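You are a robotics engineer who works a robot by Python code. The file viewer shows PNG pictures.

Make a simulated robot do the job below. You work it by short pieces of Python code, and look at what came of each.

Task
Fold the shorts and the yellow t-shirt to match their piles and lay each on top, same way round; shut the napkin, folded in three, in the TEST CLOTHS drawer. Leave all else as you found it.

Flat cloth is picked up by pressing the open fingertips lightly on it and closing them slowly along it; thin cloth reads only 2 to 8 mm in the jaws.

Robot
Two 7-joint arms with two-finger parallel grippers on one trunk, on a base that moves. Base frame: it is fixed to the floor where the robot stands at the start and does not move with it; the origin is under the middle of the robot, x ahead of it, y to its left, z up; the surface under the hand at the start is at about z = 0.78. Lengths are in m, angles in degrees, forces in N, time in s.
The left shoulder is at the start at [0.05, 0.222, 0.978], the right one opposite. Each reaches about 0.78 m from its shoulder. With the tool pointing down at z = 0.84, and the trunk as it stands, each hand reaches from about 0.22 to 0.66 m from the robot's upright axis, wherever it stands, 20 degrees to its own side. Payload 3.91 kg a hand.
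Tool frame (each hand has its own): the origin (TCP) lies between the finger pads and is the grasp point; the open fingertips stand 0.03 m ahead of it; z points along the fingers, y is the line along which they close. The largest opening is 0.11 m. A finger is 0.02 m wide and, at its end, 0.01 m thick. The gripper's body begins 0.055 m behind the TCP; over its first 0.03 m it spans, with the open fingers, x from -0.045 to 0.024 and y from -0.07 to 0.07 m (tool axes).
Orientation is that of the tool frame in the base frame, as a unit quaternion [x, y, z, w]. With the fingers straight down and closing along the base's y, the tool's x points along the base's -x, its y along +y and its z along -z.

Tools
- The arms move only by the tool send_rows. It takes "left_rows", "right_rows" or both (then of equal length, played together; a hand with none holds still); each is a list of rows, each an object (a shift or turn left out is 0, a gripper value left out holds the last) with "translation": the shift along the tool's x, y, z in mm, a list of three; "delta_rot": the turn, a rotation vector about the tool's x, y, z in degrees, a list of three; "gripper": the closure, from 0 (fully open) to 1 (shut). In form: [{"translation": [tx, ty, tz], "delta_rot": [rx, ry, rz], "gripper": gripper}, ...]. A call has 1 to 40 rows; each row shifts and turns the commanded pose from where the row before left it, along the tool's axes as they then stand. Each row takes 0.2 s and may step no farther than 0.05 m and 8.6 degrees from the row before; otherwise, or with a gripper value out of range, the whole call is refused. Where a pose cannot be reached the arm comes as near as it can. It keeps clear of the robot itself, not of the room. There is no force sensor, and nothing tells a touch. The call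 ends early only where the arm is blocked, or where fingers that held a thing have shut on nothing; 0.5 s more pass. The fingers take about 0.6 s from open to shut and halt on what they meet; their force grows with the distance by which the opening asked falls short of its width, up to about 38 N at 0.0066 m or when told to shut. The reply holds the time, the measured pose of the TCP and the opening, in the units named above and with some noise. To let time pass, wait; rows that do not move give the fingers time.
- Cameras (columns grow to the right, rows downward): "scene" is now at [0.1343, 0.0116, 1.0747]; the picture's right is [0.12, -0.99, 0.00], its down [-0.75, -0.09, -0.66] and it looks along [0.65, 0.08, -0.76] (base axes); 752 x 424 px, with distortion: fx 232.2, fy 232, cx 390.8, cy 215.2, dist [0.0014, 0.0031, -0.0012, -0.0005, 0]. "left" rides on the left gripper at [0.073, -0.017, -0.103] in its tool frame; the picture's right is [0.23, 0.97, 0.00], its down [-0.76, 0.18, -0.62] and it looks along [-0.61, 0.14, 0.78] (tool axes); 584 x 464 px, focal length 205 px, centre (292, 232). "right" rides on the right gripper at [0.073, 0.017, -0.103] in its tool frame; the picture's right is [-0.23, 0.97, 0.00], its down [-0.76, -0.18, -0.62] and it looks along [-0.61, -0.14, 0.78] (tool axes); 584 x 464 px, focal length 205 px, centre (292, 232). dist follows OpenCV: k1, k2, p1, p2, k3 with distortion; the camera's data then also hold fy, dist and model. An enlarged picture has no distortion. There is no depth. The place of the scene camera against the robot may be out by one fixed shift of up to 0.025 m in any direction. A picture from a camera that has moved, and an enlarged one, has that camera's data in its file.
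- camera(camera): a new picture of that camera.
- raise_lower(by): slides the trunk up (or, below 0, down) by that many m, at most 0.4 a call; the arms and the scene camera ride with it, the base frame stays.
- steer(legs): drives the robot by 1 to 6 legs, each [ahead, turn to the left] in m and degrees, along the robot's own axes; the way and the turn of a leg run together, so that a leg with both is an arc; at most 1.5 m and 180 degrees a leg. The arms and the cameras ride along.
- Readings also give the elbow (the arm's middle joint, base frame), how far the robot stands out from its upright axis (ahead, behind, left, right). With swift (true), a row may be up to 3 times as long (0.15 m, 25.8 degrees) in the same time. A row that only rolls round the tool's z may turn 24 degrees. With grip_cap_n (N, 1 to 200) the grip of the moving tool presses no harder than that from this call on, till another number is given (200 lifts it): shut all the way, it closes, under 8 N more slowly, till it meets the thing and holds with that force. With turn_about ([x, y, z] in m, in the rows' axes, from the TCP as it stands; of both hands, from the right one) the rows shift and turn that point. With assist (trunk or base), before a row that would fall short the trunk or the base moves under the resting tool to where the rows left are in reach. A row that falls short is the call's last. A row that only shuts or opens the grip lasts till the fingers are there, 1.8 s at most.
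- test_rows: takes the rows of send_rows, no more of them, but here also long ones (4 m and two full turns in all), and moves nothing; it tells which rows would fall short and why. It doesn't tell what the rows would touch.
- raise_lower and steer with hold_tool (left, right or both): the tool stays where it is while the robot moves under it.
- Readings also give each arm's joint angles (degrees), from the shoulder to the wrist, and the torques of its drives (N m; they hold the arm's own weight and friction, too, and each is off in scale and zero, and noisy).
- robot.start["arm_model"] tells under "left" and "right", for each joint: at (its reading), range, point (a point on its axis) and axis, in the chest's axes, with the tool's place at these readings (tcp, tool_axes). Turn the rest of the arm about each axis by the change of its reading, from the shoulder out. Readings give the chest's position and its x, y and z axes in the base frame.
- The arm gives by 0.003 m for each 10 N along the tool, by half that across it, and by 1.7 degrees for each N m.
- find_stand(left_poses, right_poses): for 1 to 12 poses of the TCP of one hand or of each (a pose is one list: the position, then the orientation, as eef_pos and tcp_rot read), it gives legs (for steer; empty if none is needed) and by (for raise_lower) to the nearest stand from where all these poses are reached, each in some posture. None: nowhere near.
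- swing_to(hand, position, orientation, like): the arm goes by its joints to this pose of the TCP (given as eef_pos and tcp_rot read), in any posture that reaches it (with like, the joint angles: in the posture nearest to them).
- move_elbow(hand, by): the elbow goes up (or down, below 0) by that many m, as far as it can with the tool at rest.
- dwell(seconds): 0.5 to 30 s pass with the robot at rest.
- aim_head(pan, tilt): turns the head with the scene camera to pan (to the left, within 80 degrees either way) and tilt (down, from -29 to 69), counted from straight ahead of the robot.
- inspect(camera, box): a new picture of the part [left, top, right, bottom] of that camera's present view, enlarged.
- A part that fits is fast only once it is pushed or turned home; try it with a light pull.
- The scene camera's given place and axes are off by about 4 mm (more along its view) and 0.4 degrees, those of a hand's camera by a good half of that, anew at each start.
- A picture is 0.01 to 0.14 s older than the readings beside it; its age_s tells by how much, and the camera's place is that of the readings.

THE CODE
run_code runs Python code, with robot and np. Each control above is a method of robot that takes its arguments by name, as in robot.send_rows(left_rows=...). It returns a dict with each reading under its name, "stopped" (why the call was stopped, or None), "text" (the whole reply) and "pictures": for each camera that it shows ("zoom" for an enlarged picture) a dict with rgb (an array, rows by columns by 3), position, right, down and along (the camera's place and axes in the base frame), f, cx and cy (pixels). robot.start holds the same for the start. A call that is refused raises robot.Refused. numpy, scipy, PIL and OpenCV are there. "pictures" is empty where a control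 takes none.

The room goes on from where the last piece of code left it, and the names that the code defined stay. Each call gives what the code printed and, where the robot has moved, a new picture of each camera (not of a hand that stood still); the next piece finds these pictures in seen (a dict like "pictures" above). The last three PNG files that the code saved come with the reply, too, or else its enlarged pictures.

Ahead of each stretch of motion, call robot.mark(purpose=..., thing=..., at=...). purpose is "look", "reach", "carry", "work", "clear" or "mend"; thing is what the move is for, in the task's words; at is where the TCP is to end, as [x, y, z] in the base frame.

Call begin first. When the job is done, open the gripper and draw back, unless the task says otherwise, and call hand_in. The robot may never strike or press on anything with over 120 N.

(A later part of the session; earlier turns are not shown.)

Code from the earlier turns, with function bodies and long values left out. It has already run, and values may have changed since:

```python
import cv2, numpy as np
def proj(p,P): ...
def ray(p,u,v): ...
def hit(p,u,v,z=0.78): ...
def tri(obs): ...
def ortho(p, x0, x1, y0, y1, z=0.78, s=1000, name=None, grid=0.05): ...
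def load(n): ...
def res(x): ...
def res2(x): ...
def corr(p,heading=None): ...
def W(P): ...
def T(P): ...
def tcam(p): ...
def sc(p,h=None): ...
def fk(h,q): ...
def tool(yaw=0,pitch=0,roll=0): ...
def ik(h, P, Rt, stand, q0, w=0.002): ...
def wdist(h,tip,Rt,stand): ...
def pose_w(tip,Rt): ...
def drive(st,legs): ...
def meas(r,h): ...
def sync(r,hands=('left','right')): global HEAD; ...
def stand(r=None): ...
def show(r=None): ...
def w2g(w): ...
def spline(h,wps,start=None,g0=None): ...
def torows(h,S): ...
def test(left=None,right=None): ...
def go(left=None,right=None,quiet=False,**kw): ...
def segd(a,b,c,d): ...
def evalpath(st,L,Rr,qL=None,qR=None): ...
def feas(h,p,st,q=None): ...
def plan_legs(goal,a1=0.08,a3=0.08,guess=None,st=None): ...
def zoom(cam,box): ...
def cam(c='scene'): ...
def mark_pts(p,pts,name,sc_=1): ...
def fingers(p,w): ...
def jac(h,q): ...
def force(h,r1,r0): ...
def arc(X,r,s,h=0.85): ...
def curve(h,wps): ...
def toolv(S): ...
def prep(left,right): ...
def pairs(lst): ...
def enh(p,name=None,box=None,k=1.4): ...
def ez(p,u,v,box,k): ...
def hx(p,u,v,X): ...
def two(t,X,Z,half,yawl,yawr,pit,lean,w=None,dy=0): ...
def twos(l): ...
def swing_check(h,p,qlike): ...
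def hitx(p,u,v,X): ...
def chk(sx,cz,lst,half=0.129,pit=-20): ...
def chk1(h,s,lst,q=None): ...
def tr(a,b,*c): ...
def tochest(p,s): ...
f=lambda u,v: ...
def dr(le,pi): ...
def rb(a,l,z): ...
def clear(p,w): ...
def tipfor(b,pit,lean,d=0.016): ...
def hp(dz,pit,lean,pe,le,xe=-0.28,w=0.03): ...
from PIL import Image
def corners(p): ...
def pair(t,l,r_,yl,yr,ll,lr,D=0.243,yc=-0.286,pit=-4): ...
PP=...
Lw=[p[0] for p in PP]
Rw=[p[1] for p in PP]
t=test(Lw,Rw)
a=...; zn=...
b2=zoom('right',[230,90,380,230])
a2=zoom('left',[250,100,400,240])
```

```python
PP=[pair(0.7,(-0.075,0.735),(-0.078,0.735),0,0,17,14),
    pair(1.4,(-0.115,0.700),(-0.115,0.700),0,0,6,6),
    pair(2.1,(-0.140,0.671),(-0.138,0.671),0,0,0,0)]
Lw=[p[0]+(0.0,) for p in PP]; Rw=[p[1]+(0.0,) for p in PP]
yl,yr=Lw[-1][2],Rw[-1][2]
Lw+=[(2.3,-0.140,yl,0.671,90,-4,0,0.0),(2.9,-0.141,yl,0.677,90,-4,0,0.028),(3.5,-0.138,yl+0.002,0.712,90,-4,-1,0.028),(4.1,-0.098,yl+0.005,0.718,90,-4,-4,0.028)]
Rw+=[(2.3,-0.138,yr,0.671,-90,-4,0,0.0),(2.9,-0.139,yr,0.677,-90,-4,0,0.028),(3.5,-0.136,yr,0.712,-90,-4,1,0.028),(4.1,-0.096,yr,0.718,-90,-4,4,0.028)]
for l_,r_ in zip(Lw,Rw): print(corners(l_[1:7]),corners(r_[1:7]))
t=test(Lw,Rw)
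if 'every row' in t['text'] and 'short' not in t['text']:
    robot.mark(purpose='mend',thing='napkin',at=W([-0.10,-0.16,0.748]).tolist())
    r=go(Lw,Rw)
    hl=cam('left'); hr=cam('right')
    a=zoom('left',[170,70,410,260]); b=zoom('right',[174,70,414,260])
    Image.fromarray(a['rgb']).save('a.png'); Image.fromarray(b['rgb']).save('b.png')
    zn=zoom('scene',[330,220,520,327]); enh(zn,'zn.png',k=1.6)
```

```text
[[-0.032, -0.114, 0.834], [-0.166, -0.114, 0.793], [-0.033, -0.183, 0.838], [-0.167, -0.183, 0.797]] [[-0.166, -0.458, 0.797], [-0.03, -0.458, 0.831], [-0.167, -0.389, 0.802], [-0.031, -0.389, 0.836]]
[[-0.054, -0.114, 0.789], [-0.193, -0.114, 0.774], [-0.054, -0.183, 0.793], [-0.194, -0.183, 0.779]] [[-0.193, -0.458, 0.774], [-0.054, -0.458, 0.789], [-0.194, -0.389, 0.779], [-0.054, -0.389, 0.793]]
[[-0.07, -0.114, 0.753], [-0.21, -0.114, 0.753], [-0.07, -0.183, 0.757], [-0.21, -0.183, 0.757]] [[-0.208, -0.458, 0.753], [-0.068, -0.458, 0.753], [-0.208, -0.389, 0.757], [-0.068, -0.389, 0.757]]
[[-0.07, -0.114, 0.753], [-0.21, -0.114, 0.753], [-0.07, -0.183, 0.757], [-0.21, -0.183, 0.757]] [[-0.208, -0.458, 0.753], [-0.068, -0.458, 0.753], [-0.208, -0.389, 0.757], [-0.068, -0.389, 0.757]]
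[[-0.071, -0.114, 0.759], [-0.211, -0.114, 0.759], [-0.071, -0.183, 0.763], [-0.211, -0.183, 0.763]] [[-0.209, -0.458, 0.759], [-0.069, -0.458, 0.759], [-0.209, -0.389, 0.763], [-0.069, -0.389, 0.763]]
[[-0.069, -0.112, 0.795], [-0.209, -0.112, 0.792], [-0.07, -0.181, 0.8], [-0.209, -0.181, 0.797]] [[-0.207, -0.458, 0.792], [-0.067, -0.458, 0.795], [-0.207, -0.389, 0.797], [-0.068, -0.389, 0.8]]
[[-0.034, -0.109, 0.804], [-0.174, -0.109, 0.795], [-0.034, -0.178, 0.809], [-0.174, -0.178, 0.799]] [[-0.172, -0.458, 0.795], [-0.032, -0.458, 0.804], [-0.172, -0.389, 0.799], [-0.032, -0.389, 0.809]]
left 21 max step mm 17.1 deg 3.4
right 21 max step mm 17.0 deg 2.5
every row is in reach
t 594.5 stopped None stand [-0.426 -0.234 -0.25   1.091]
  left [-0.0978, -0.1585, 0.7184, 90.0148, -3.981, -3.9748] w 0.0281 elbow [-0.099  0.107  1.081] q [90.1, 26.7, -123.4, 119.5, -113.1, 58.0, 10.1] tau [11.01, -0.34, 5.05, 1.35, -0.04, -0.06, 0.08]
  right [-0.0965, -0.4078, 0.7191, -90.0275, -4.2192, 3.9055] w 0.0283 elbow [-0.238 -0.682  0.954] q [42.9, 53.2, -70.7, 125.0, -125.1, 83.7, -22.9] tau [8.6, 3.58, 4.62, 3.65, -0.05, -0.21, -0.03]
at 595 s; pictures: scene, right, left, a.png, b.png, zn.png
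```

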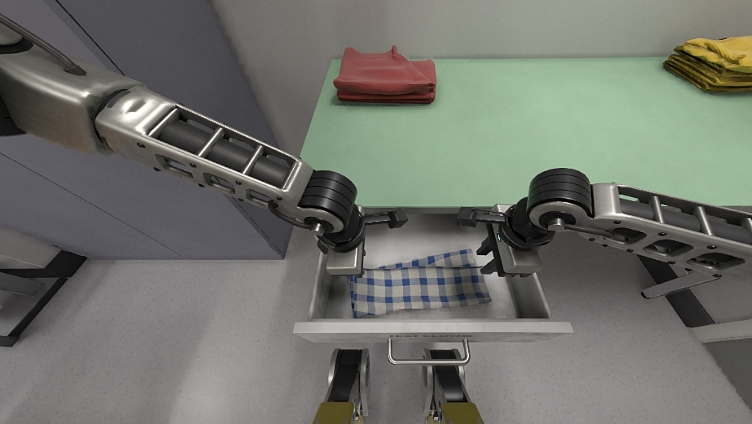

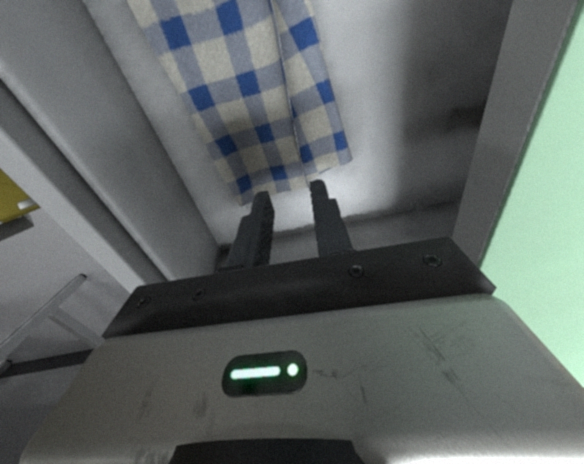

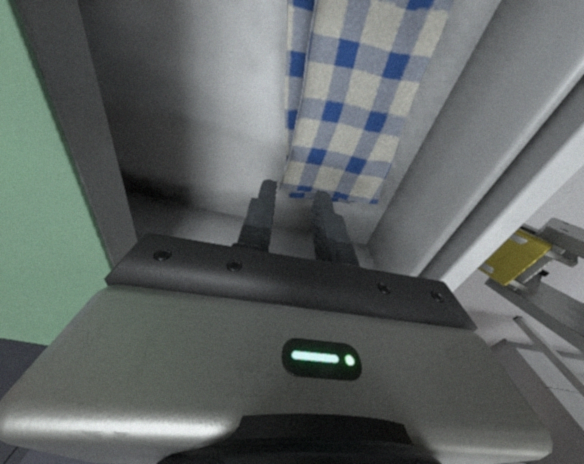

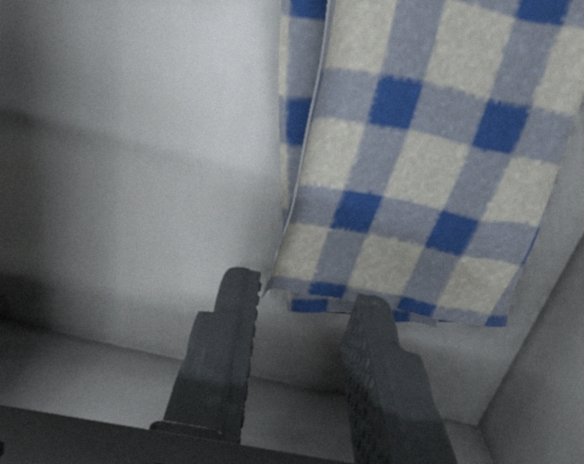

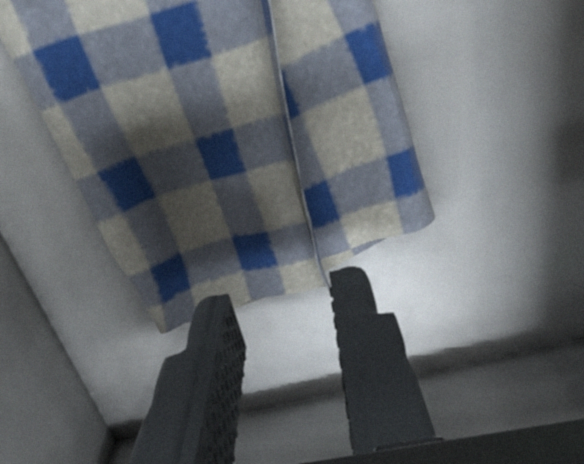

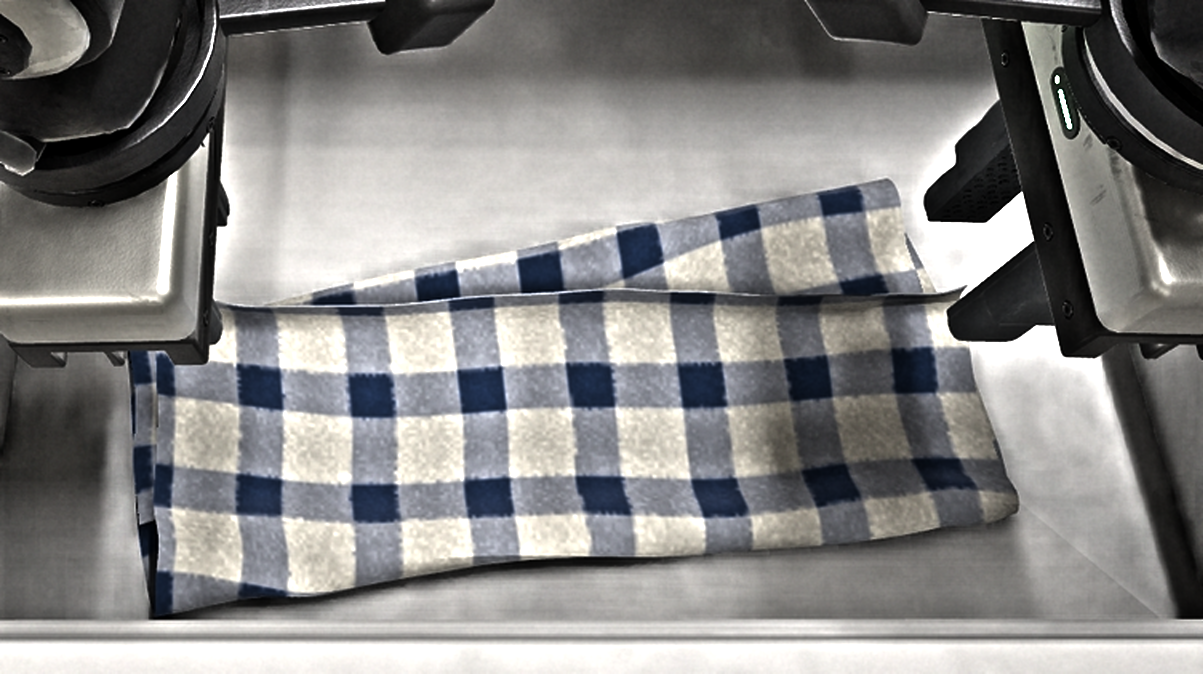

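```python
zn=zoom('scene',[320,215,530,333]); ortho(zn,-0.21,0.0,-0.47,-0.10,z=0.664,s=3200,name='o.png',grid=0.02)
ol=ortho(hl,-0.21,0.0,-0.30,-0.11,z=0.664,s=3200,grid=0.02); orr=ortho(hr,-0.21,0.0,-0.46,-0.27,z=0.664,s=3200,grid=0.02)
n=min(len(ol),len(orr)); Image.fromarray(np.hstack([ol[:n],orr[:n]])).save('o2.png')
z2=zoom('scene',[340,268,380,322]); enh(z2,'a.png',k=1.5)
```

```text
at 595 s; pictures: o.png, o2.png, a.png
```

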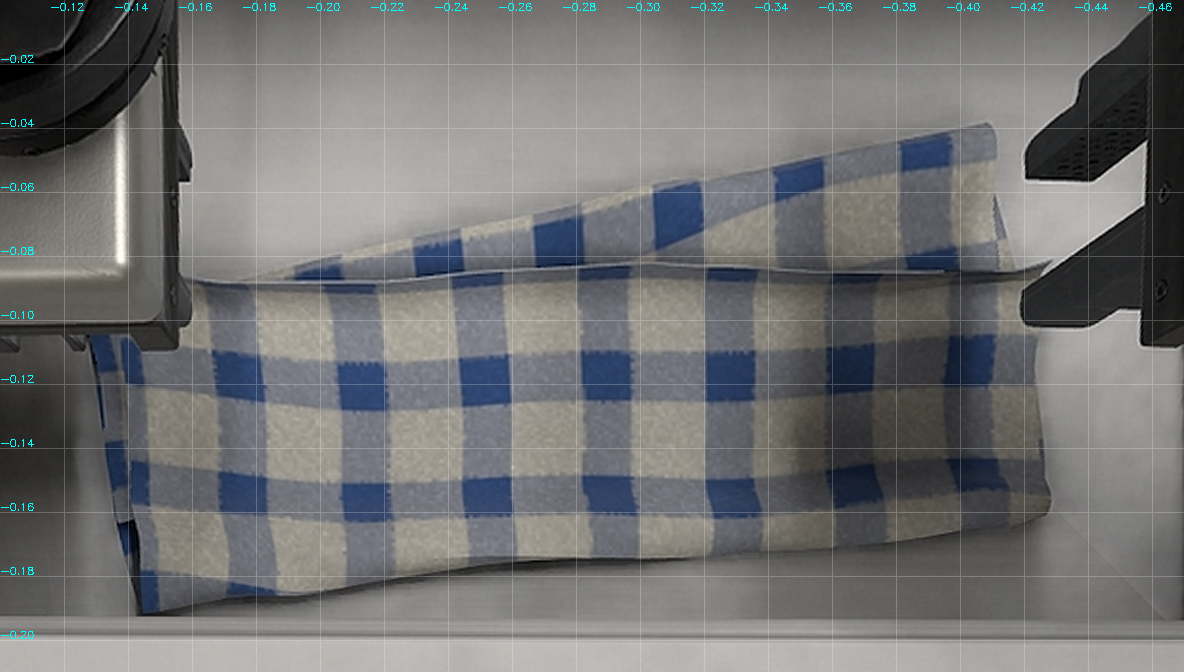

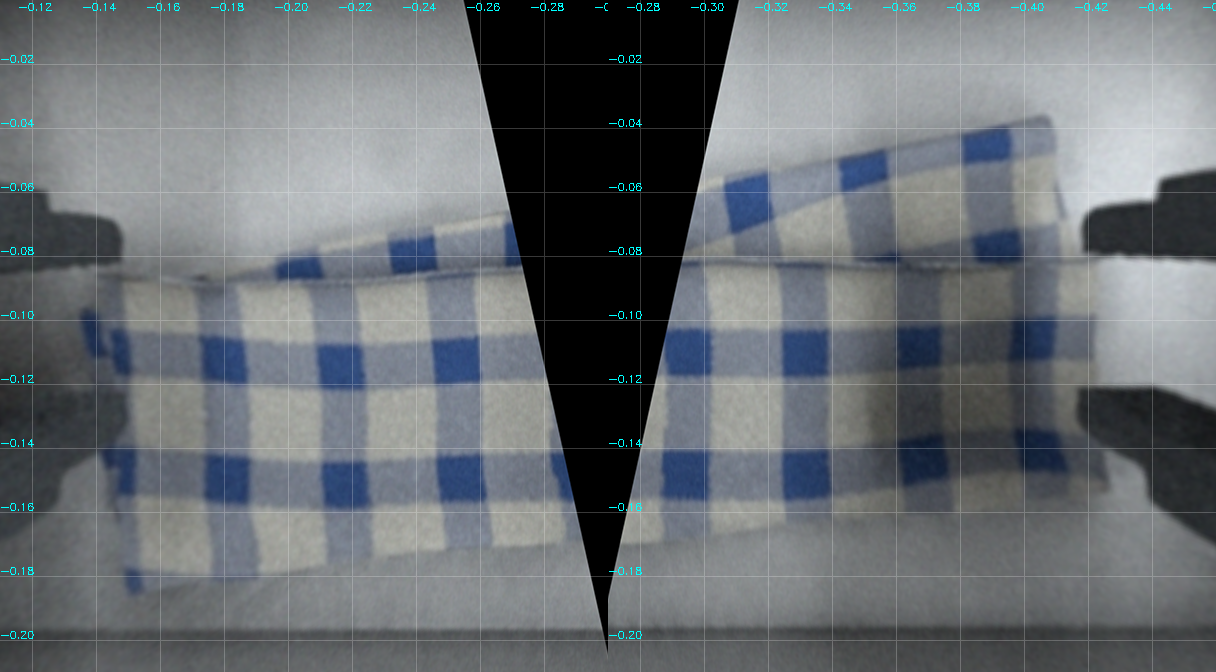

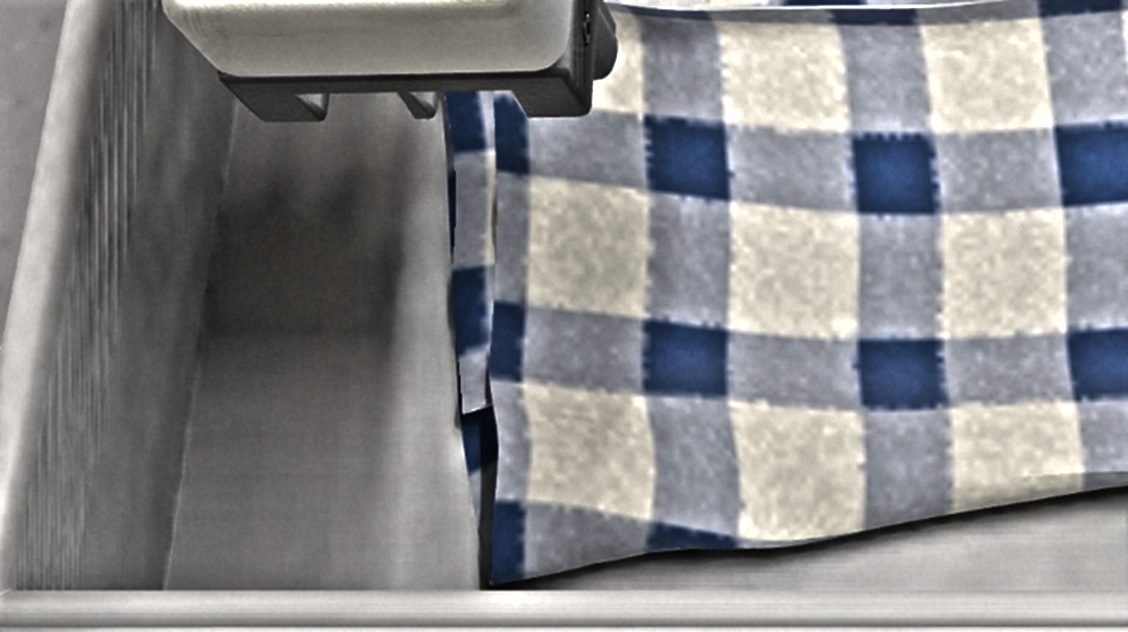

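```python
s=stand()
for X0 in(-0.426,-0.506,-0.546):
    s2=s.copy(); s2[0]=X0; print('stand',X0)
    chk1('left',s2,[(-0.088,-0.16,0.676,90,-4,0),(-0.10,-0.16,0.85,90,-8,0),(-0.10,-0.16,0.97,90,-12,0),(-0.175,-0.16,0.95,90,-12,0),(-0.06,-0.16,0.85,90,-8,0),(-0.18,-0.16,0.755,90,-4,0)])
    chk1('right',s2,[(-0.088,-0.408,0.676,-90,-4,0),(-0.10,-0.408,0.85,-90,-8,0),(-0.10,-0.408,0.97,-90,-12,0),(-0.175,-0.408,0.95,-90,-12,0),(-0.06,-0.408,0.85,-90,-8,0),(-0.18,-0.408,0.755,-90,-4,0)])
print(robot.start['arm_model']['right'])
# height of the raised edge
zn2=zoom('scene',[440,245,500,290]); Image.fromarray(zn2['rgb']).save('a.png')
b2=zoom('right',[270,130,360,205]); Image.fromarray(b2['rgb']).save('b.png')
```

```text
stand -0.426
left (-0.088, -0.16, 0.676, 90, -4, 0) e 0.0 [85, 25, -124, 109, -109, 54, 2] elb [-0.1, 0.1, 1.05] wd 0.372
left (-0.1, -0.16, 0.85, 90, -8, 0) e 0.0 [104, 36, -110, 126, -87, 66, -2] elb [-0.13, 0.15, 1.15] wd 0.3
left (-0.1, -0.16, 0.97, 90, -12, 0) e 0.0 [115, 41, -97, 125, -67, 76, -8] elb [-0.16, 0.17, 1.19] wd 0.308
left (-0.175, -0.16, 0.95, 90, -12, 0) e 0.0 [117, 42, -96, 140, -69, 71, 6] elb [-0.16, 0.17, 1.19] wd 0.236
left (-0.06, -0.16, 0.85, 90, -8, 0) e 0.0 [103, 35, -109, 118, -84, 67, -10] elb [-0.12, 0.14, 1.14] wd 0.337
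left (-0.18, -0.16, 0.755, 90, -4, 0) e 0.0 [88, 29, -117, 135, -113, 68, 20] elb [-0.11, 0.12, 1.07] wd 0.263
right (-0.088, -0.408, 0.676, -90, -4, 0) e 0.0 [41, 49, -73, 114, -124, 80, -28] elb [-0.23, -0.67, 0.94] wd 0.351
right (-0.1, -0.408, 0.85, -90, -8, 0) e 0.0 [57, 56, -59, 131, -98, 97, -21] elb [-0.22, -0.69, 1.0] wd 0.278
right (-0.1, -0.408, 0.97, -90, -12, 0) e 0.0 [73, 54, -48, 128, -77, 106, -16] elb [-0.2, -0.69, 1.05] wd 0.293
right (-0.175, -0.408, 0.95, -90, -12, 0) e 1.4 [74, 62, -51, 141, -71, 100, -10] elb [-0.23, -0.71, 1.06] wd 0.215
right (-0.06, -0.408, 0.85, -90, -8, 0) e 0.0 [65, 53, -66, 122, -97, 94, -25] elb [-0.2, -0.69, 1.02] wd 0.318
right (-0.18, -0.408, 0.755, -90, -4, 0) e 0.2 [48, 59, -78, 141, -121, 87, -11] elb [-0.25, -0.7, 0.98] wd 0.231
stand -0.506
left (-0.088, -0.16, 0.676, 90, -4, 0) e 0.0 [83, 23, -119, 92, -98, 55, -17] elb [-0.18, 0.09, 1.05] wd 0.437
left (-0.1, -0.16, 0.85, 90, -8, 0) e 0.0 [101, 33, -107, 109, -82, 69, -17] elb [-0.2, 0.13, 1.13] wd 0.375
left (-0.1, -0.16, 0.97, 90, -12, 0) e 0.0 [111, 37, -97, 107, -68, 79, -21] elb [-0.22, 0.15, 1.18] wd 0.381
left (-0.175, -0.16, 0.95, 90, -12, 0) e 0.0 [112, 41, -98, 125, -71, 74, -8] elb [-0.23, 0.17, 1.18] wd 0.307
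left (-0.06, -0.16, 0.85, 90, -8, 0) e 0.0 [99, 30, -106, 98, -80, 70, -24] elb [-0.19, 0.12, 1.13] wd 0.413
left (-0.18, -0.16, 0.755, 90, -4, 0) e 0.0 [90, 31, -114, 120, -103, 65, 2] elb [-0.19, 0.12, 1.08] wd 0.327
right (-0.088, -0.408, 0.676, -90, -4, 0) e 0.0 [48, 41, -70, 97, -119, 81, -38] elb [-0.28, -0.64, 0.94] wd 0.419
right (-0.1, -0.408, 0.85, -90, -8, 0) e 0.0 [62, 47, -59, 113, -100, 98, -31] elb [-0.27, -0.66, 1.0] wd 0.358
right (-0.1, -0.408, 0.97, -90, -12, 0) e 0.0 [74, 46, -51, 110, -85, 109, -28] elb [-0.24, -0.66, 1.04] wd 0.369
right (-0.175, -0.408, 0.95, -90, -12, 0) e 0.0 [69, 54, -49, 128, -81, 105, -18] elb [-0.28, -0.69, 1.04] wd 0.292
right (-0.06, -0.408, 0.85, -90, -8, 0) e 0.0 [66, 44, -62, 102, -100, 97, -37] elb [-0.25, -0.65, 1.01] wd 0.398
right (-0.18, -0.408, 0.755, -90, -4, 0) e 0.0 [50, 53, -70, 126, -115, 89, -22] elb [-0.31, -0.68, 0.97] wd 0.302
stand -0.546
left (-0.088, -0.16, 0.676, 90, -4, 0) e 0.0 [80, 20, -115, 81, -93, 58, -27] elb [-0.21, 0.07, 1.04] wd 0.471
left (-0.1, -0.16, 0.85, 90, -8, 0) e 0.0 [98, 31, -105, 98, -81, 71, -24] elb [-0.23, 0.12, 1.12] wd 0.413
left (-0.1, -0.16, 0.97, 90, -12, 0) e 0.0 [108, 33, -96, 97, -69, 81, -27] elb [-0.25, 0.13, 1.17] wd 0.419
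left (-0.175, -0.16, 0.95, 90, -12, 0) e 0.0 [109, 39, -97, 116, -72, 77, -14] elb [-0.26, 0.16, 1.17] wd 0.344
left (-0.06, -0.16, 0.85, 90, -8, 0) e 0.0 [97, 27, -104, 87, -79, 73, -32] elb [-0.22, 0.1, 1.12] wd 0.451
left (-0.18, -0.16, 0.755, 90, -4, 0) e 0.0 [89, 30, -112, 112, -99, 66, -6] elb [-0.23, 0.12, 1.08] wd 0.361
right (-0.088, -0.408, 0.676, -90, -4, 0) e 0.0 [51, 36, -69, 86, -118, 81, -44] elb [-0.3, -0.62, 0.94] wd 0.455
right (-0.1, -0.408, 0.85, -90, -8, 0) e 0.0 [64, 43, -60, 102, -102, 99, -37] elb [-0.29, -0.65, 1.0] wd 0.398
right (-0.1, -0.408, 0.97, -90, -12, 0) e 0.0 [76, 42, -52, 100, -89, 109, -34] elb [-0.27, -0.64, 1.05] wd 0.408
right (-0.175, -0.408, 0.95, -90, -12, 0) e 0.0 [70, 50, -50, 119, -84, 106, -24] elb [-0.3, -0.68, 1.03] wd 0.33
right (-0.06, -0.408, 0.85, -90, -8, 0) e 0.0 [68, 39, -62, 91, -102, 97, -43] elb [-0.27, -0.63, 1.01] wd 0.438
right (-0.18, -0.408, 0.755, -90, -4, 0) e 0.0 [52, 49, -69, 117, -113, 89, -27] elb [-0.33, -0.67, 0.97] wd 0.339
{'at': [96.88, 32.66, -80.79, 95.54, -82.82, 102.22, -115.87], 'range': [[-66.0, 170.0], [-23.0, 147.0], [-147.0, 147.0], [2.0, 144.0], [-164.0, 164.0], [-115.0, 115.0], [-172.0, 172.0]], 'point': [[0.05, -0.1578, 0.0], [0.05, -0.2222, 0.0], [0.1246, -0.2704, 0.009], [0.3089, -0.3662, 0.0344], [0.3659, -0.2943, 0.0564], [0.4494, -0.1221, 0.0979], [0.4494, -0.1221, 0.0429]], 'axis': [[0.0, -1.0, 0.0], [0.1197, 0.0, -0.9928], [0.8358, -0.5396, 0.1008], [-0.2039, -0.1347, 0.9697], [0.4267, 0.8792, 0.2119], [-0.8997, 0.4365, 0.0003], [-0.0002, 0.0004, -1.0]], 'slides': [False, False, False, False, False, False, False], 'tcp': [0.4494, -0.1221, -0.0921], 'tool_axes': [[-1.0, 0.0001, 0.0002], [0.0001, 1.0, 0.0004], [-0.0002, 0.0004, -1.0]]}
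at 595 s; pictures: a.png, b.png
```

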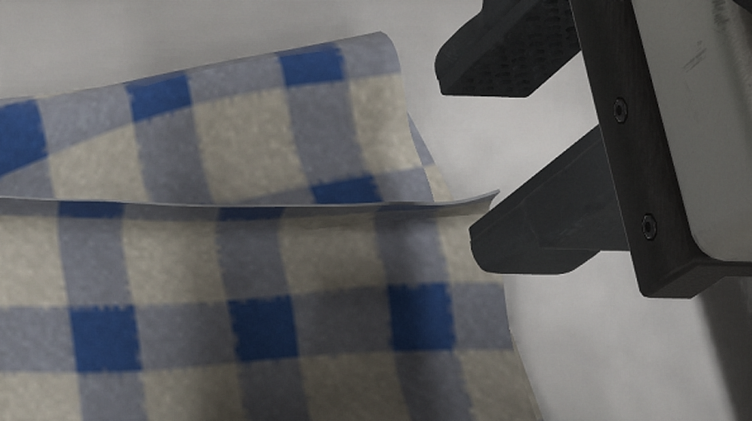

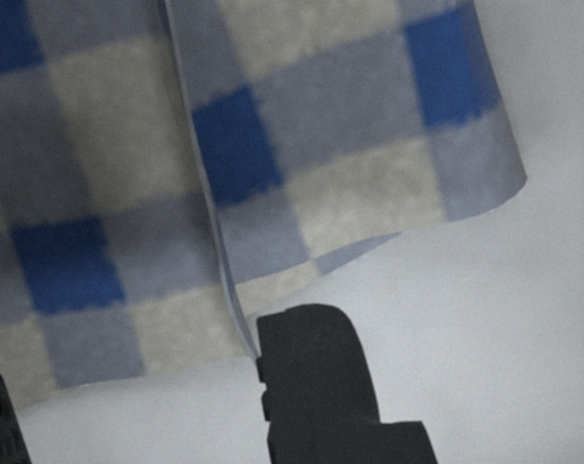

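```python
robot.mark(purpose='mend',thing='napkin',at=W([-0.09,-0.16,0.70]).tolist())
r=robot.steer(legs=[[-0.09,0]],hold_tool='both'); sync(r); show(r); print(r['stopped'])
hl=cam('left'); hr=cam('right')
zn3=zoom('scene',[320,180,530,298]); ortho(zn3,-0.21,0.0,-0.47,-0.10,z=0.664,s=3200,name='o.png',grid=0.02)
ol=ortho(hl,-0.14,-0.03,-0.24,-0.11,z=0.674,s=4500,grid=0.01); orr=ortho(hr,-0.14,-0.03,-0.45,-0.32,z=0.674,s=4500,grid=0.01)
n=min(len(ol),len(orr)); Image.fromarray(np.hstack([ol[:n],orr[:n]])).save('o2.png')
```

```text
t 597.0 stopped None stand [-0.511 -0.229  0.05   1.091]
  left [-0.0985, -0.159, 0.7175, 90.0148, -3.981, -3.9748] w 0.0281 elbow [-0.185  0.097  1.079] q [89.5, 24.7, -119.6, 100.8, -100.3, 56.1, -10.0] tau [12.81, -0.32, 5.75, 0.19, 0.01, -0.14, 0.11]
  right [-0.096, -0.4075, 0.7188, -90.0275, -4.2192, 3.9055] w 0.0283 elbow [-0.289 -0.651  0.951] q [49.7, 44.6, -68.5, 105.5, -119.6, 83.6, -34.6] tau [11.01, 2.43, 5.23, 3.24, -0.04, -0.13, 0.02]
None
at 597 s; pictures: scene, o.png, o2.png
```

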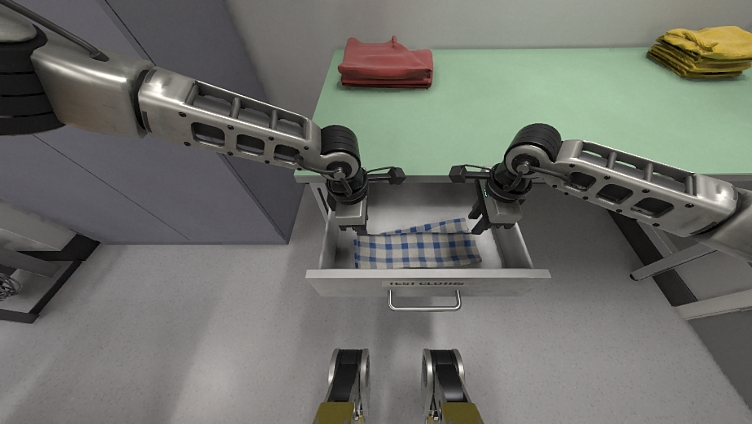

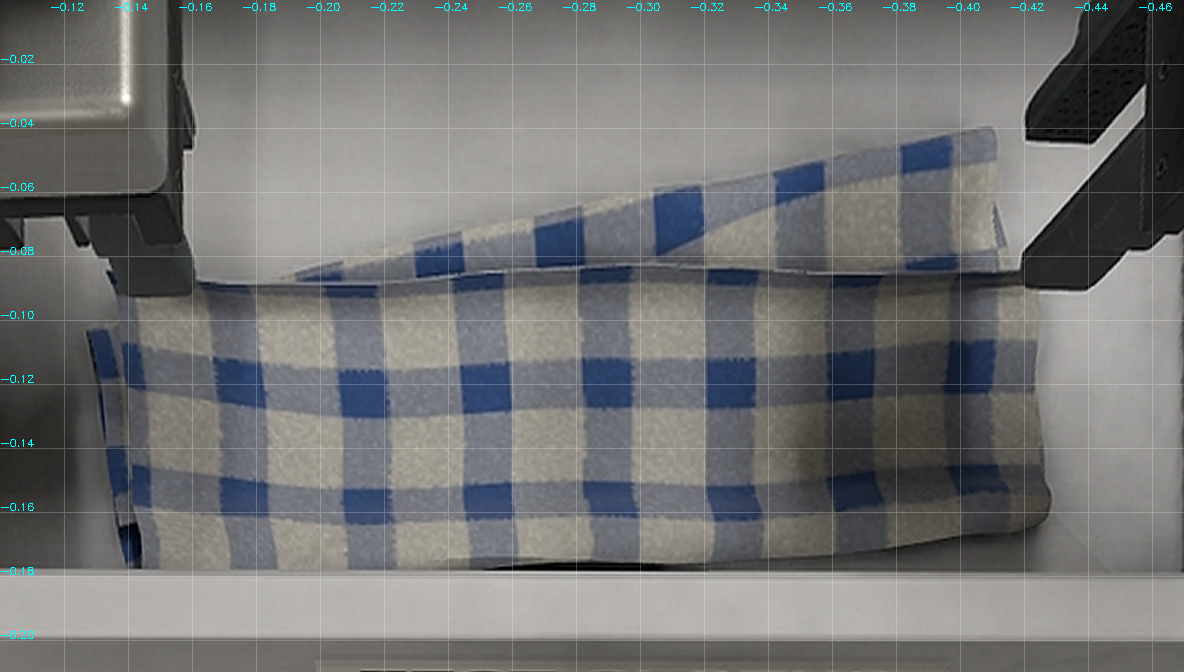

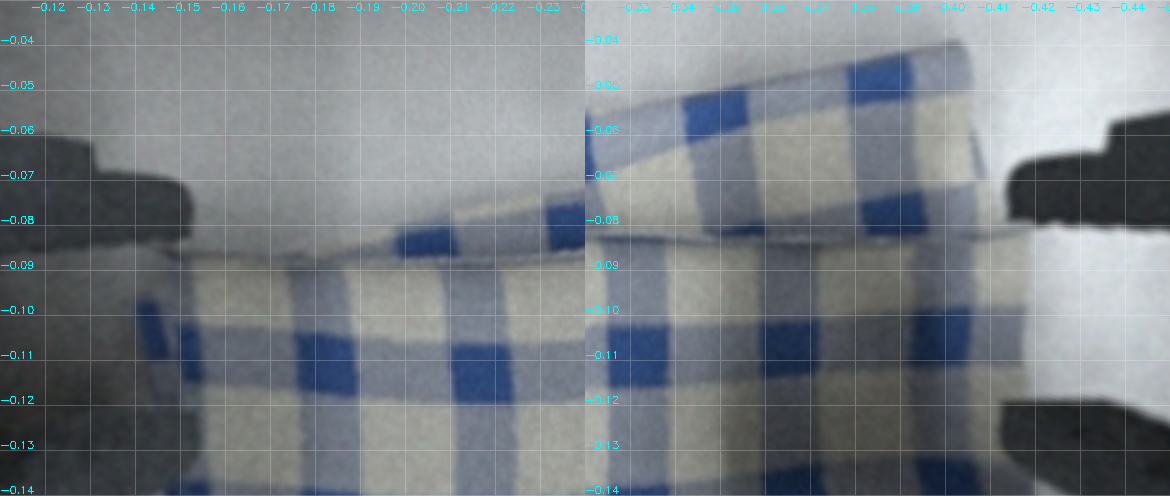

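```python
robot.mark(purpose='mend',thing='napkin',at=W([-0.088,-0.155,0.697]).tolist())
Lw=[(0.5,-0.091,-0.155,0.692,90,-3,-2,0.019),(1.1,-0.091,-0.155,0.6665,90,-3,-2,0.019),(1.3,-0.091,-0.155,0.6665,90,-3,-2,0.019),(2.1,-0.086,-0.155,0.6665,90,-3,-2,0.0),(2.5,-0.086,-0.155,0.6665,90,-3,-2,0.0),(3.3,-0.098,-0.155,0.705,90,-3,-2,0.0)]
Rw=[(0.5,-0.087,-0.409,0.692,-90,-3,2,0.019),(1.1,-0.087,-0.409,0.665,-90,-3,2,0.019),(1.3,-0.087,-0.409,0.665,-90,-3,2,0.019),(2.1,-0.082,-0.409,0.665,-90,-3,2,0.0),(2.5,-0.082,-0.409,0.665,-90,-3,2,0.0),(3.3,-0.094,-0.409,0.705,-90,-3,2,0.0)]
print(corners(Lw[3][1:7]),corners(Rw[3][1:7]))
t=test(Lw,Rw)
if 'every row' in t['text'] and 'short' not in t['text']:
    r=go(Lw,Rw)
    a=zoom('left',[170,70,410,260]); b=zoom('right',[174,70,414,260])
    Image.fromarray(a['rgb']).save('a.png'); Image.fromarray(b['rgb']).save('b.png')
    zn=zoom('scene',[330,190,510,291]); enh(zn,'zn.png',k=1.6)
```

```text
[[-0.019, -0.106, 0.751], [-0.159, -0.106, 0.747], [-0.019, -0.175, 0.755], [-0.159, -0.175, 0.75]] [[-0.155, -0.458, 0.745], [-0.015, -0.458, 0.75], [-0.155, -0.389, 0.749], [-0.015, -0.389, 0.754]]
left 17 max step mm 13.2 deg 1.1
right 17 max step mm 13.6 deg 1.1
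every row is in reach
t 601.2 stopped None stand [-0.511 -0.229  0.05   1.091]
  left [-0.0986, -0.1552, 0.7049, 90.0183, -3.179, -2.302] w 0.0 elbow [-0.185  0.095  1.069] q [87.4, 24.2, -119.2, 98.0, -99.1, 56.8, -12.6] tau [13.01, -0.45, 5.73, -0.08, 0.17, 0.0, 0.0]
  right [-0.0946, -0.4089, 0.7055, -89.9403, -3.2423, 2.0025] w 0.0 elbow [-0.284 -0.644  0.947] q [49.7, 42.9, -69.5, 102.0, -119.4, 83.7, -35.8] tau [11.73, 2.45, 5.26, 3.11, 0.05, -0.03, -0.04]
at 601 s; pictures: scene, right, left, a.png, b.png, zn.png
```

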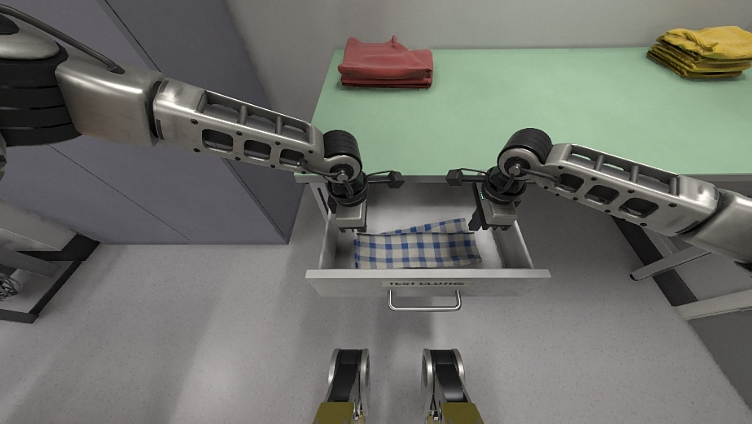

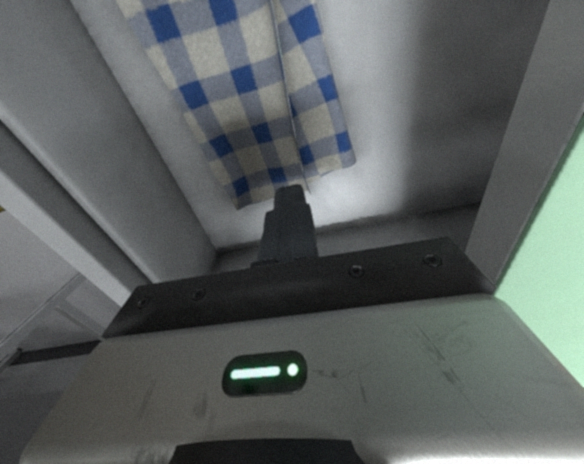

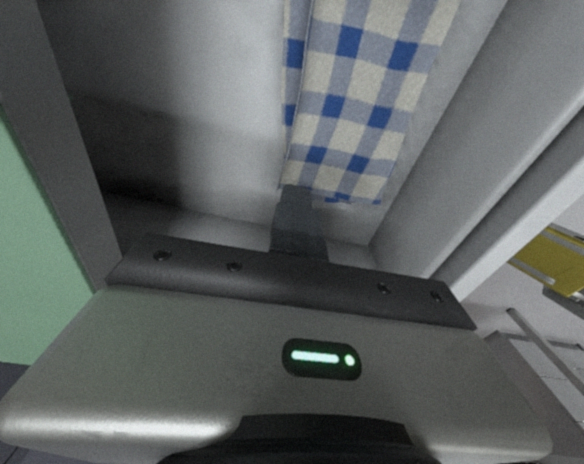

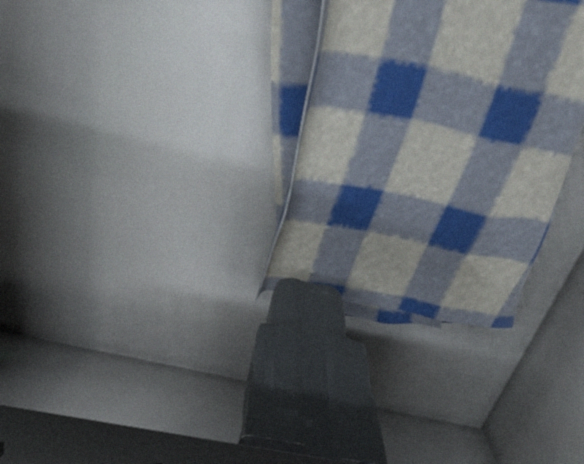

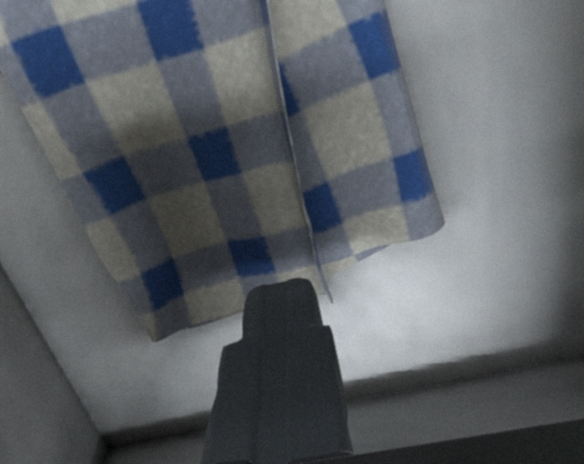

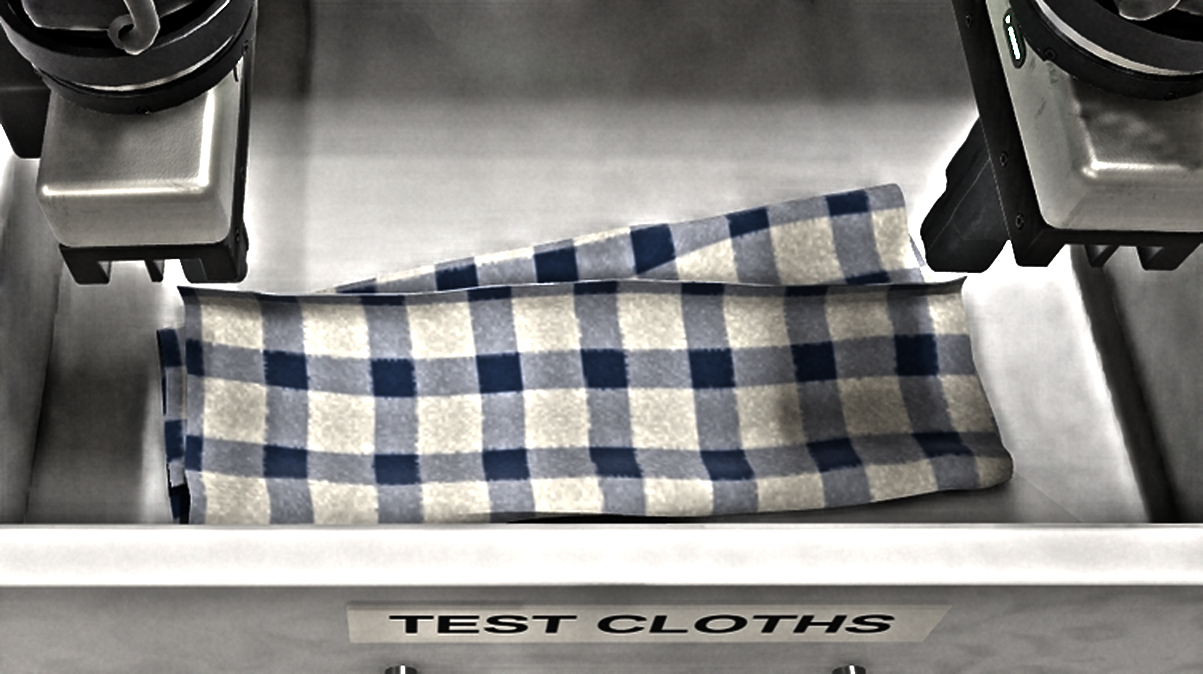

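```python
def blobs(p,zg,box):
    im=cv2.GaussianBlur(p['rgb'].astype(np.float32),(0,0),1.5)
    m=((im[...,2]-im[...,0])/(im.sum(-1)+10)>0.19).astype(np.uint8)
    m=cv2.morphologyEx(m,cv2.MORPH_OPEN,np.ones((5,5)))
    n,l,st,c=cv2.connectedComponentsWithStats(m); out=[]
    for i in range(1,n):
        if st[i,4]>150:
            q=hit(p,*c[i],zg)
            if box[0]<q[0]<box[1] and box[2]<q[1]<box[3]: out.append((c[i],q,st[i,4]))
    return out
Bs=blobs(zn,0.65,(-0.175,-0.095,-0.42,-0.15))
for p,nm in((a,'L'),(b,'R')):
    for c,q,ar in blobs(p,0.65,(-0.175,-0.095,-0.42,-0.15)):
        j=min(Bs,key=lambda e:np.linalg.norm(e[1]-q))
        print(nm,ar,np.round(q,4),np.round(j[1],4),tr((p,*c),(zn,*j[0])))
print('edge corner R',tr((zn,966/1.6,278/1.6),(b,332,301)))
print('edge corner L',tr((zn,178/1.6,287/1.6),(a,258,299)))
print('far fold corner R',tr((zn,900/1.6,184/1.6),(b,444,226)))
print('near corner R',tr((zn,1012/1.6,478/1.6),(b,155,341)))
```

```text
L 2237 [-0.117 -0.216  0.65 ] [-0.116 -0.213  0.65 ] ([-0.1165, -0.2148, 0.6506], [[-1.4, 4.6], [2.3, 0.1]])
L 2193 [-0.156 -0.217  0.65 ] [-0.151 -0.214  0.65 ] ([-0.1538, -0.2159, 0.6563], [[-2.4, 5.7], [3.0, 0.1]])
L 1527 [-0.114 -0.177  0.65 ] [-0.113 -0.174  0.65 ] ([-0.1139, -0.1758, 0.6515], [[-2.0, 4.1], [2.6, 0.8]])
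L 1538 [-0.154 -0.178  0.65 ] [-0.147 -0.174  0.65 ] ([-0.1514, -0.1772, 0.6572], [[-3.4, 6.5], [4.3, 1.0]])
R 2637 [-0.113 -0.331  0.65 ] [-0.113 -0.331  0.65 ] ([-0.1126, -0.3312, 0.6499], [[-0.1, 1.1], [-0.5, -0.1]])
R 2915 [-0.153 -0.331  0.65 ] [-0.113 -0.331  0.65 ] ([-0.136, -0.3279, 0.6914], [[-4.1, -28.9], [10.7, 2.7]])
R 1629 [-0.11  -0.369  0.65 ] [-0.11 -0.37  0.65] ([-0.1103, -0.3694, 0.6504], [[0.1, 2.1], [-1.2, -0.1]])
R 1799 [-0.148 -0.37   0.65 ] [-0.11 -0.37  0.65] ([-0.1326, -0.3609, 0.6922], [[-2.3, -12.9], [6.2, 0.4]])
R 1186 [-0.107 -0.407  0.65 ] [-0.108 -0.408  0.65 ] ([-0.1075, -0.4078, 0.6496], [[0.3, 1.5], [-1.1, 0.1]])
R 1155 [-0.145 -0.409  0.65 ] [-0.108 -0.408  0.65 ] ([-0.1306, -0.3933, 0.6934], [[-1.0, -3.7], [2.1, -0.2]])
edge corner R ([-0.0795, -0.4301, 0.6582], [[-1.1, 0.3], [0.4, 1.5]])
edge corner L ([-0.0851, -0.1351, 0.6613], [[3.0, 2.0], [-3.2, 4.4]])
far fold corner R ([-0.0329, -0.4138, 0.6531], [[-3.3, 0.5], [0.4, 5.5]])
near corner R ([-0.1573, -0.4328, 0.6512], [[0.4, -0.0], [-0.2, -0.5]])
at 601 s; pictures: none, as the robot has not moved
```

```python
robot.mark(purpose='mend',thing='napkin',at=W([-0.088,-0.155,0.68]).tolist())
zl,zr=0.6505,0.6475
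Lw=[(0.6,-0.090,-0.155,0.678,90,-3,-2,0.019),(1.2,-0.090,-0.155,zl,90,-3,-2,0.019),(1.4,-0.090,-0.155,zl,90,-3,-2,0.019),(2.2,-0.085,-0.155,zl,90,-3,-2,0.0),(2.6,-0.085,-0.155,zl,90,-3,-2,0.0),(3.4,-0.098,-0.155,0.690,90,-3,-2,0.0)]
Rw=[(0.6,-0.086,-0.410,0.678,-90,-3,2,0.019),(1.2,-0.086,-0.410,zr,-90,-3,2,0.019),(1.4,-0.086,-0.410,zr,-90,-3,2,0.019),(2.2,-0.081,-0.410,zr,-90,-3,2,0.0),(2.6,-0.081,-0.410,zr,-90,-3,2,0.0),(3.4,-0.094,-0.410,0.690,-90,-3,2,0.0)]
print(corners(Lw[3][1:7]),corners(Rw[3][1:7]))
t=test(Lw,Rw)
if 'every row' in t['text'] and 'short' not in t['text']:
    r=go(Lw,Rw)
    a=zoom('left',[170,70,410,260]); b=zoom('right',[174,70,414,260])
    Image.fromarray(a['rgb']).save('a.png'); Image.fromarray(b['rgb']).save('b.png')
    zn=zoom('scene',[330,190,510,291]); enh(zn,'zn.png',k=1.6)
```

```text
[[-0.018, -0.106, 0.735], [-0.158, -0.106, 0.731], [-0.018, -0.175, 0.739], [-0.158, -0.175, 0.734]] [[-0.154, -0.459, 0.728], [-0.014, -0.459, 0.732], [-0.154, -0.39, 0.731], [-0.014, -0.39, 0.736]]
left 17 max step mm 14.1 deg 0.0
right 17 max step mm 15.1 deg 0.0
every row is in reach
t 605.9 stopped None stand [-0.511 -0.229  0.05   1.091]
  left [-0.0982, -0.155, 0.6905, 90.009, -3.1654, -1.9783] w 0.0016 elbow [-0.183  0.09   1.062] q [86.1, 23.3, -120.4, 96.0, -99.4, 55.2, -13.0] tau [12.58, -0.88, 5.55, 0.11, 0.16, -0.08, 0.0]
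  right [-0.094, -0.4101, 0.69, -89.8634, -3.1543, 2.0807] w 0.0018 elbow [-0.286 -0.642  0.942] q [48.6, 42.4, -70.4, 100.2, -120.6, 81.7, -36.7] tau [11.35, 1.77, 5.18, 2.95, 0.06, -0.12, -0.06]
at 606 s; pictures: scene, right, left, a.png, b.png, zn.png
```

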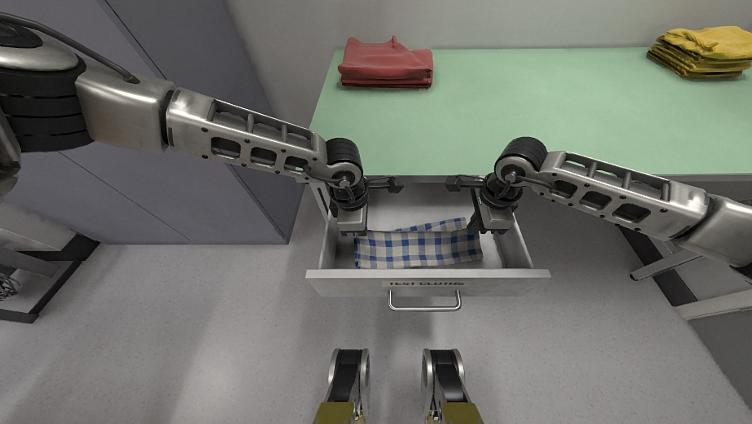

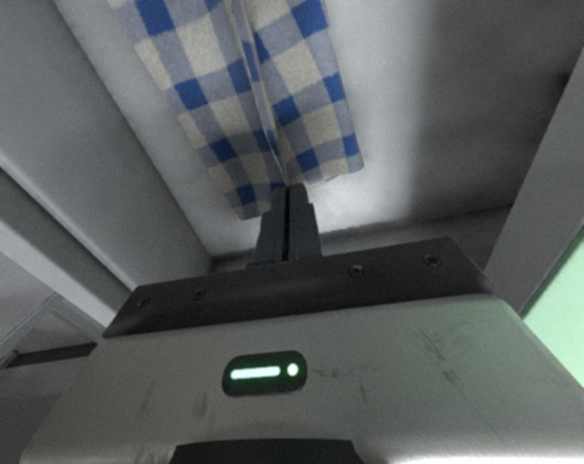

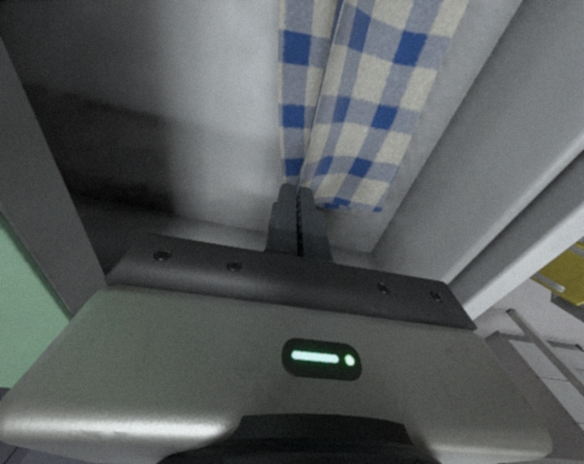

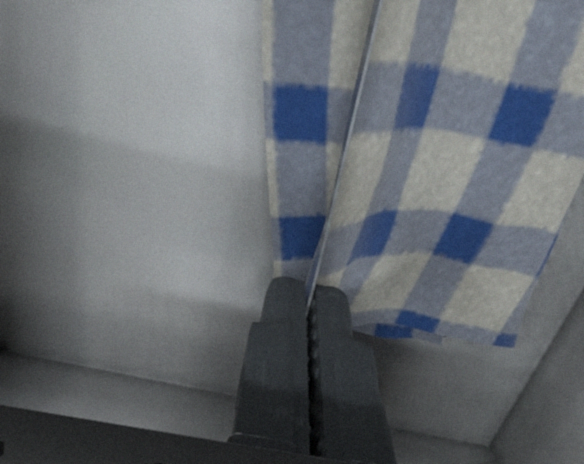

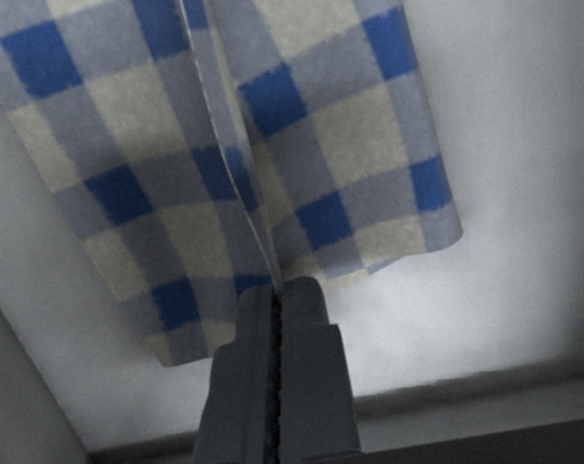

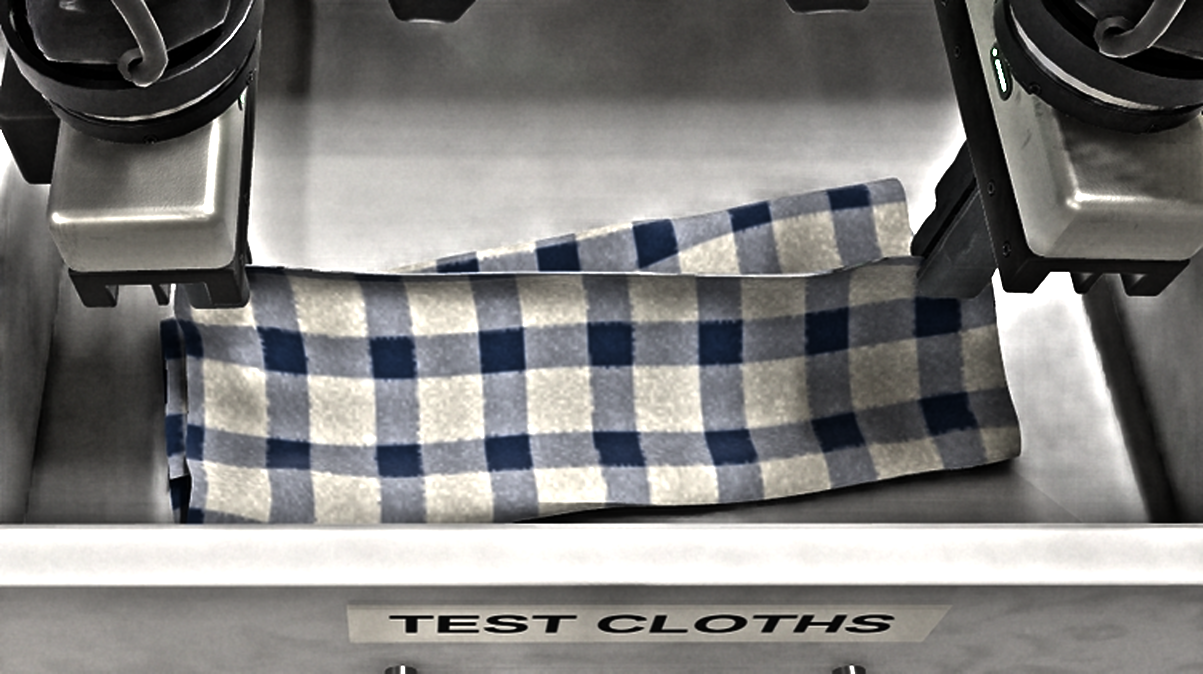

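```python
def both(P,yl=-0.155,yr=-0.410,w=None):
    L=[(t,x,yl,z,90,p,-l)+(() if w is None else (w,)) for t,x,z,p,l in P]; Rr=[(t,x,yr,z,-90,p,l)+(() if w is None else (w,)) for t,x,z,p,l in P]
    return L,Rr
Lw,Rw=both([(0.8,-0.135,0.755,-4,1),(1.7,-0.135,0.850,-7,0),(2.6,-0.135,0.935,-10,0),(3.2,-0.150,0.972,-12,0)],yl=-0.159,yr=-0.414)
t=test(Lw,Rw)
if 'every row' in t['text'] and 'short' not in t['text']:
    robot.mark(purpose='mend',thing='napkin',at=W([-0.15,-0.159,1.0]).tolist())
    r=go(Lw,Rw)
    zn=zoom('scene',[270,90,610,300]); Image.fromarray(zn['rgb']).save('zn.png')
    a=zoom('left',[150,20,430,260]); b=zoom('right',[154,20,434,260])
    Image.fromarray(a['rgb']).save('a.png'); Image.fromarray(b['rgb']).save('b.png')
```

```text
left 16 max step mm 22.1 deg 0.8
right 16 max step mm 22.4 deg 0.8
every row is in reach
t 609.6 stopped None stand [-0.511 -0.229  0.05   1.091]
  left [-0.1504, -0.1587, 0.9724, 90.0335, -11.7741, 0.2488] w 0.0016 elbow [-0.239  0.161  1.192] q [115.1, 38.9, -99.1, 116.2, -66.4, 76.5, -14.9] tau [11.38, -1.46, 6.18, -2.34, 0.17, -0.04, 0.09]
  right [-0.1504, -0.4137, 0.9725, -89.9507, -11.9419, 0.0945] w 0.0018 elbow [-0.279 -0.687  1.064] q [78.4, 54.0, -55.6, 119.8, -78.2, 104.0, -23.3] tau [10.18, 0.2, 4.97, -0.55, 0.01, -0.08, -0.05]
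at 610 s; pictures: scene, right, left, zn.png, a.png, b.png
```

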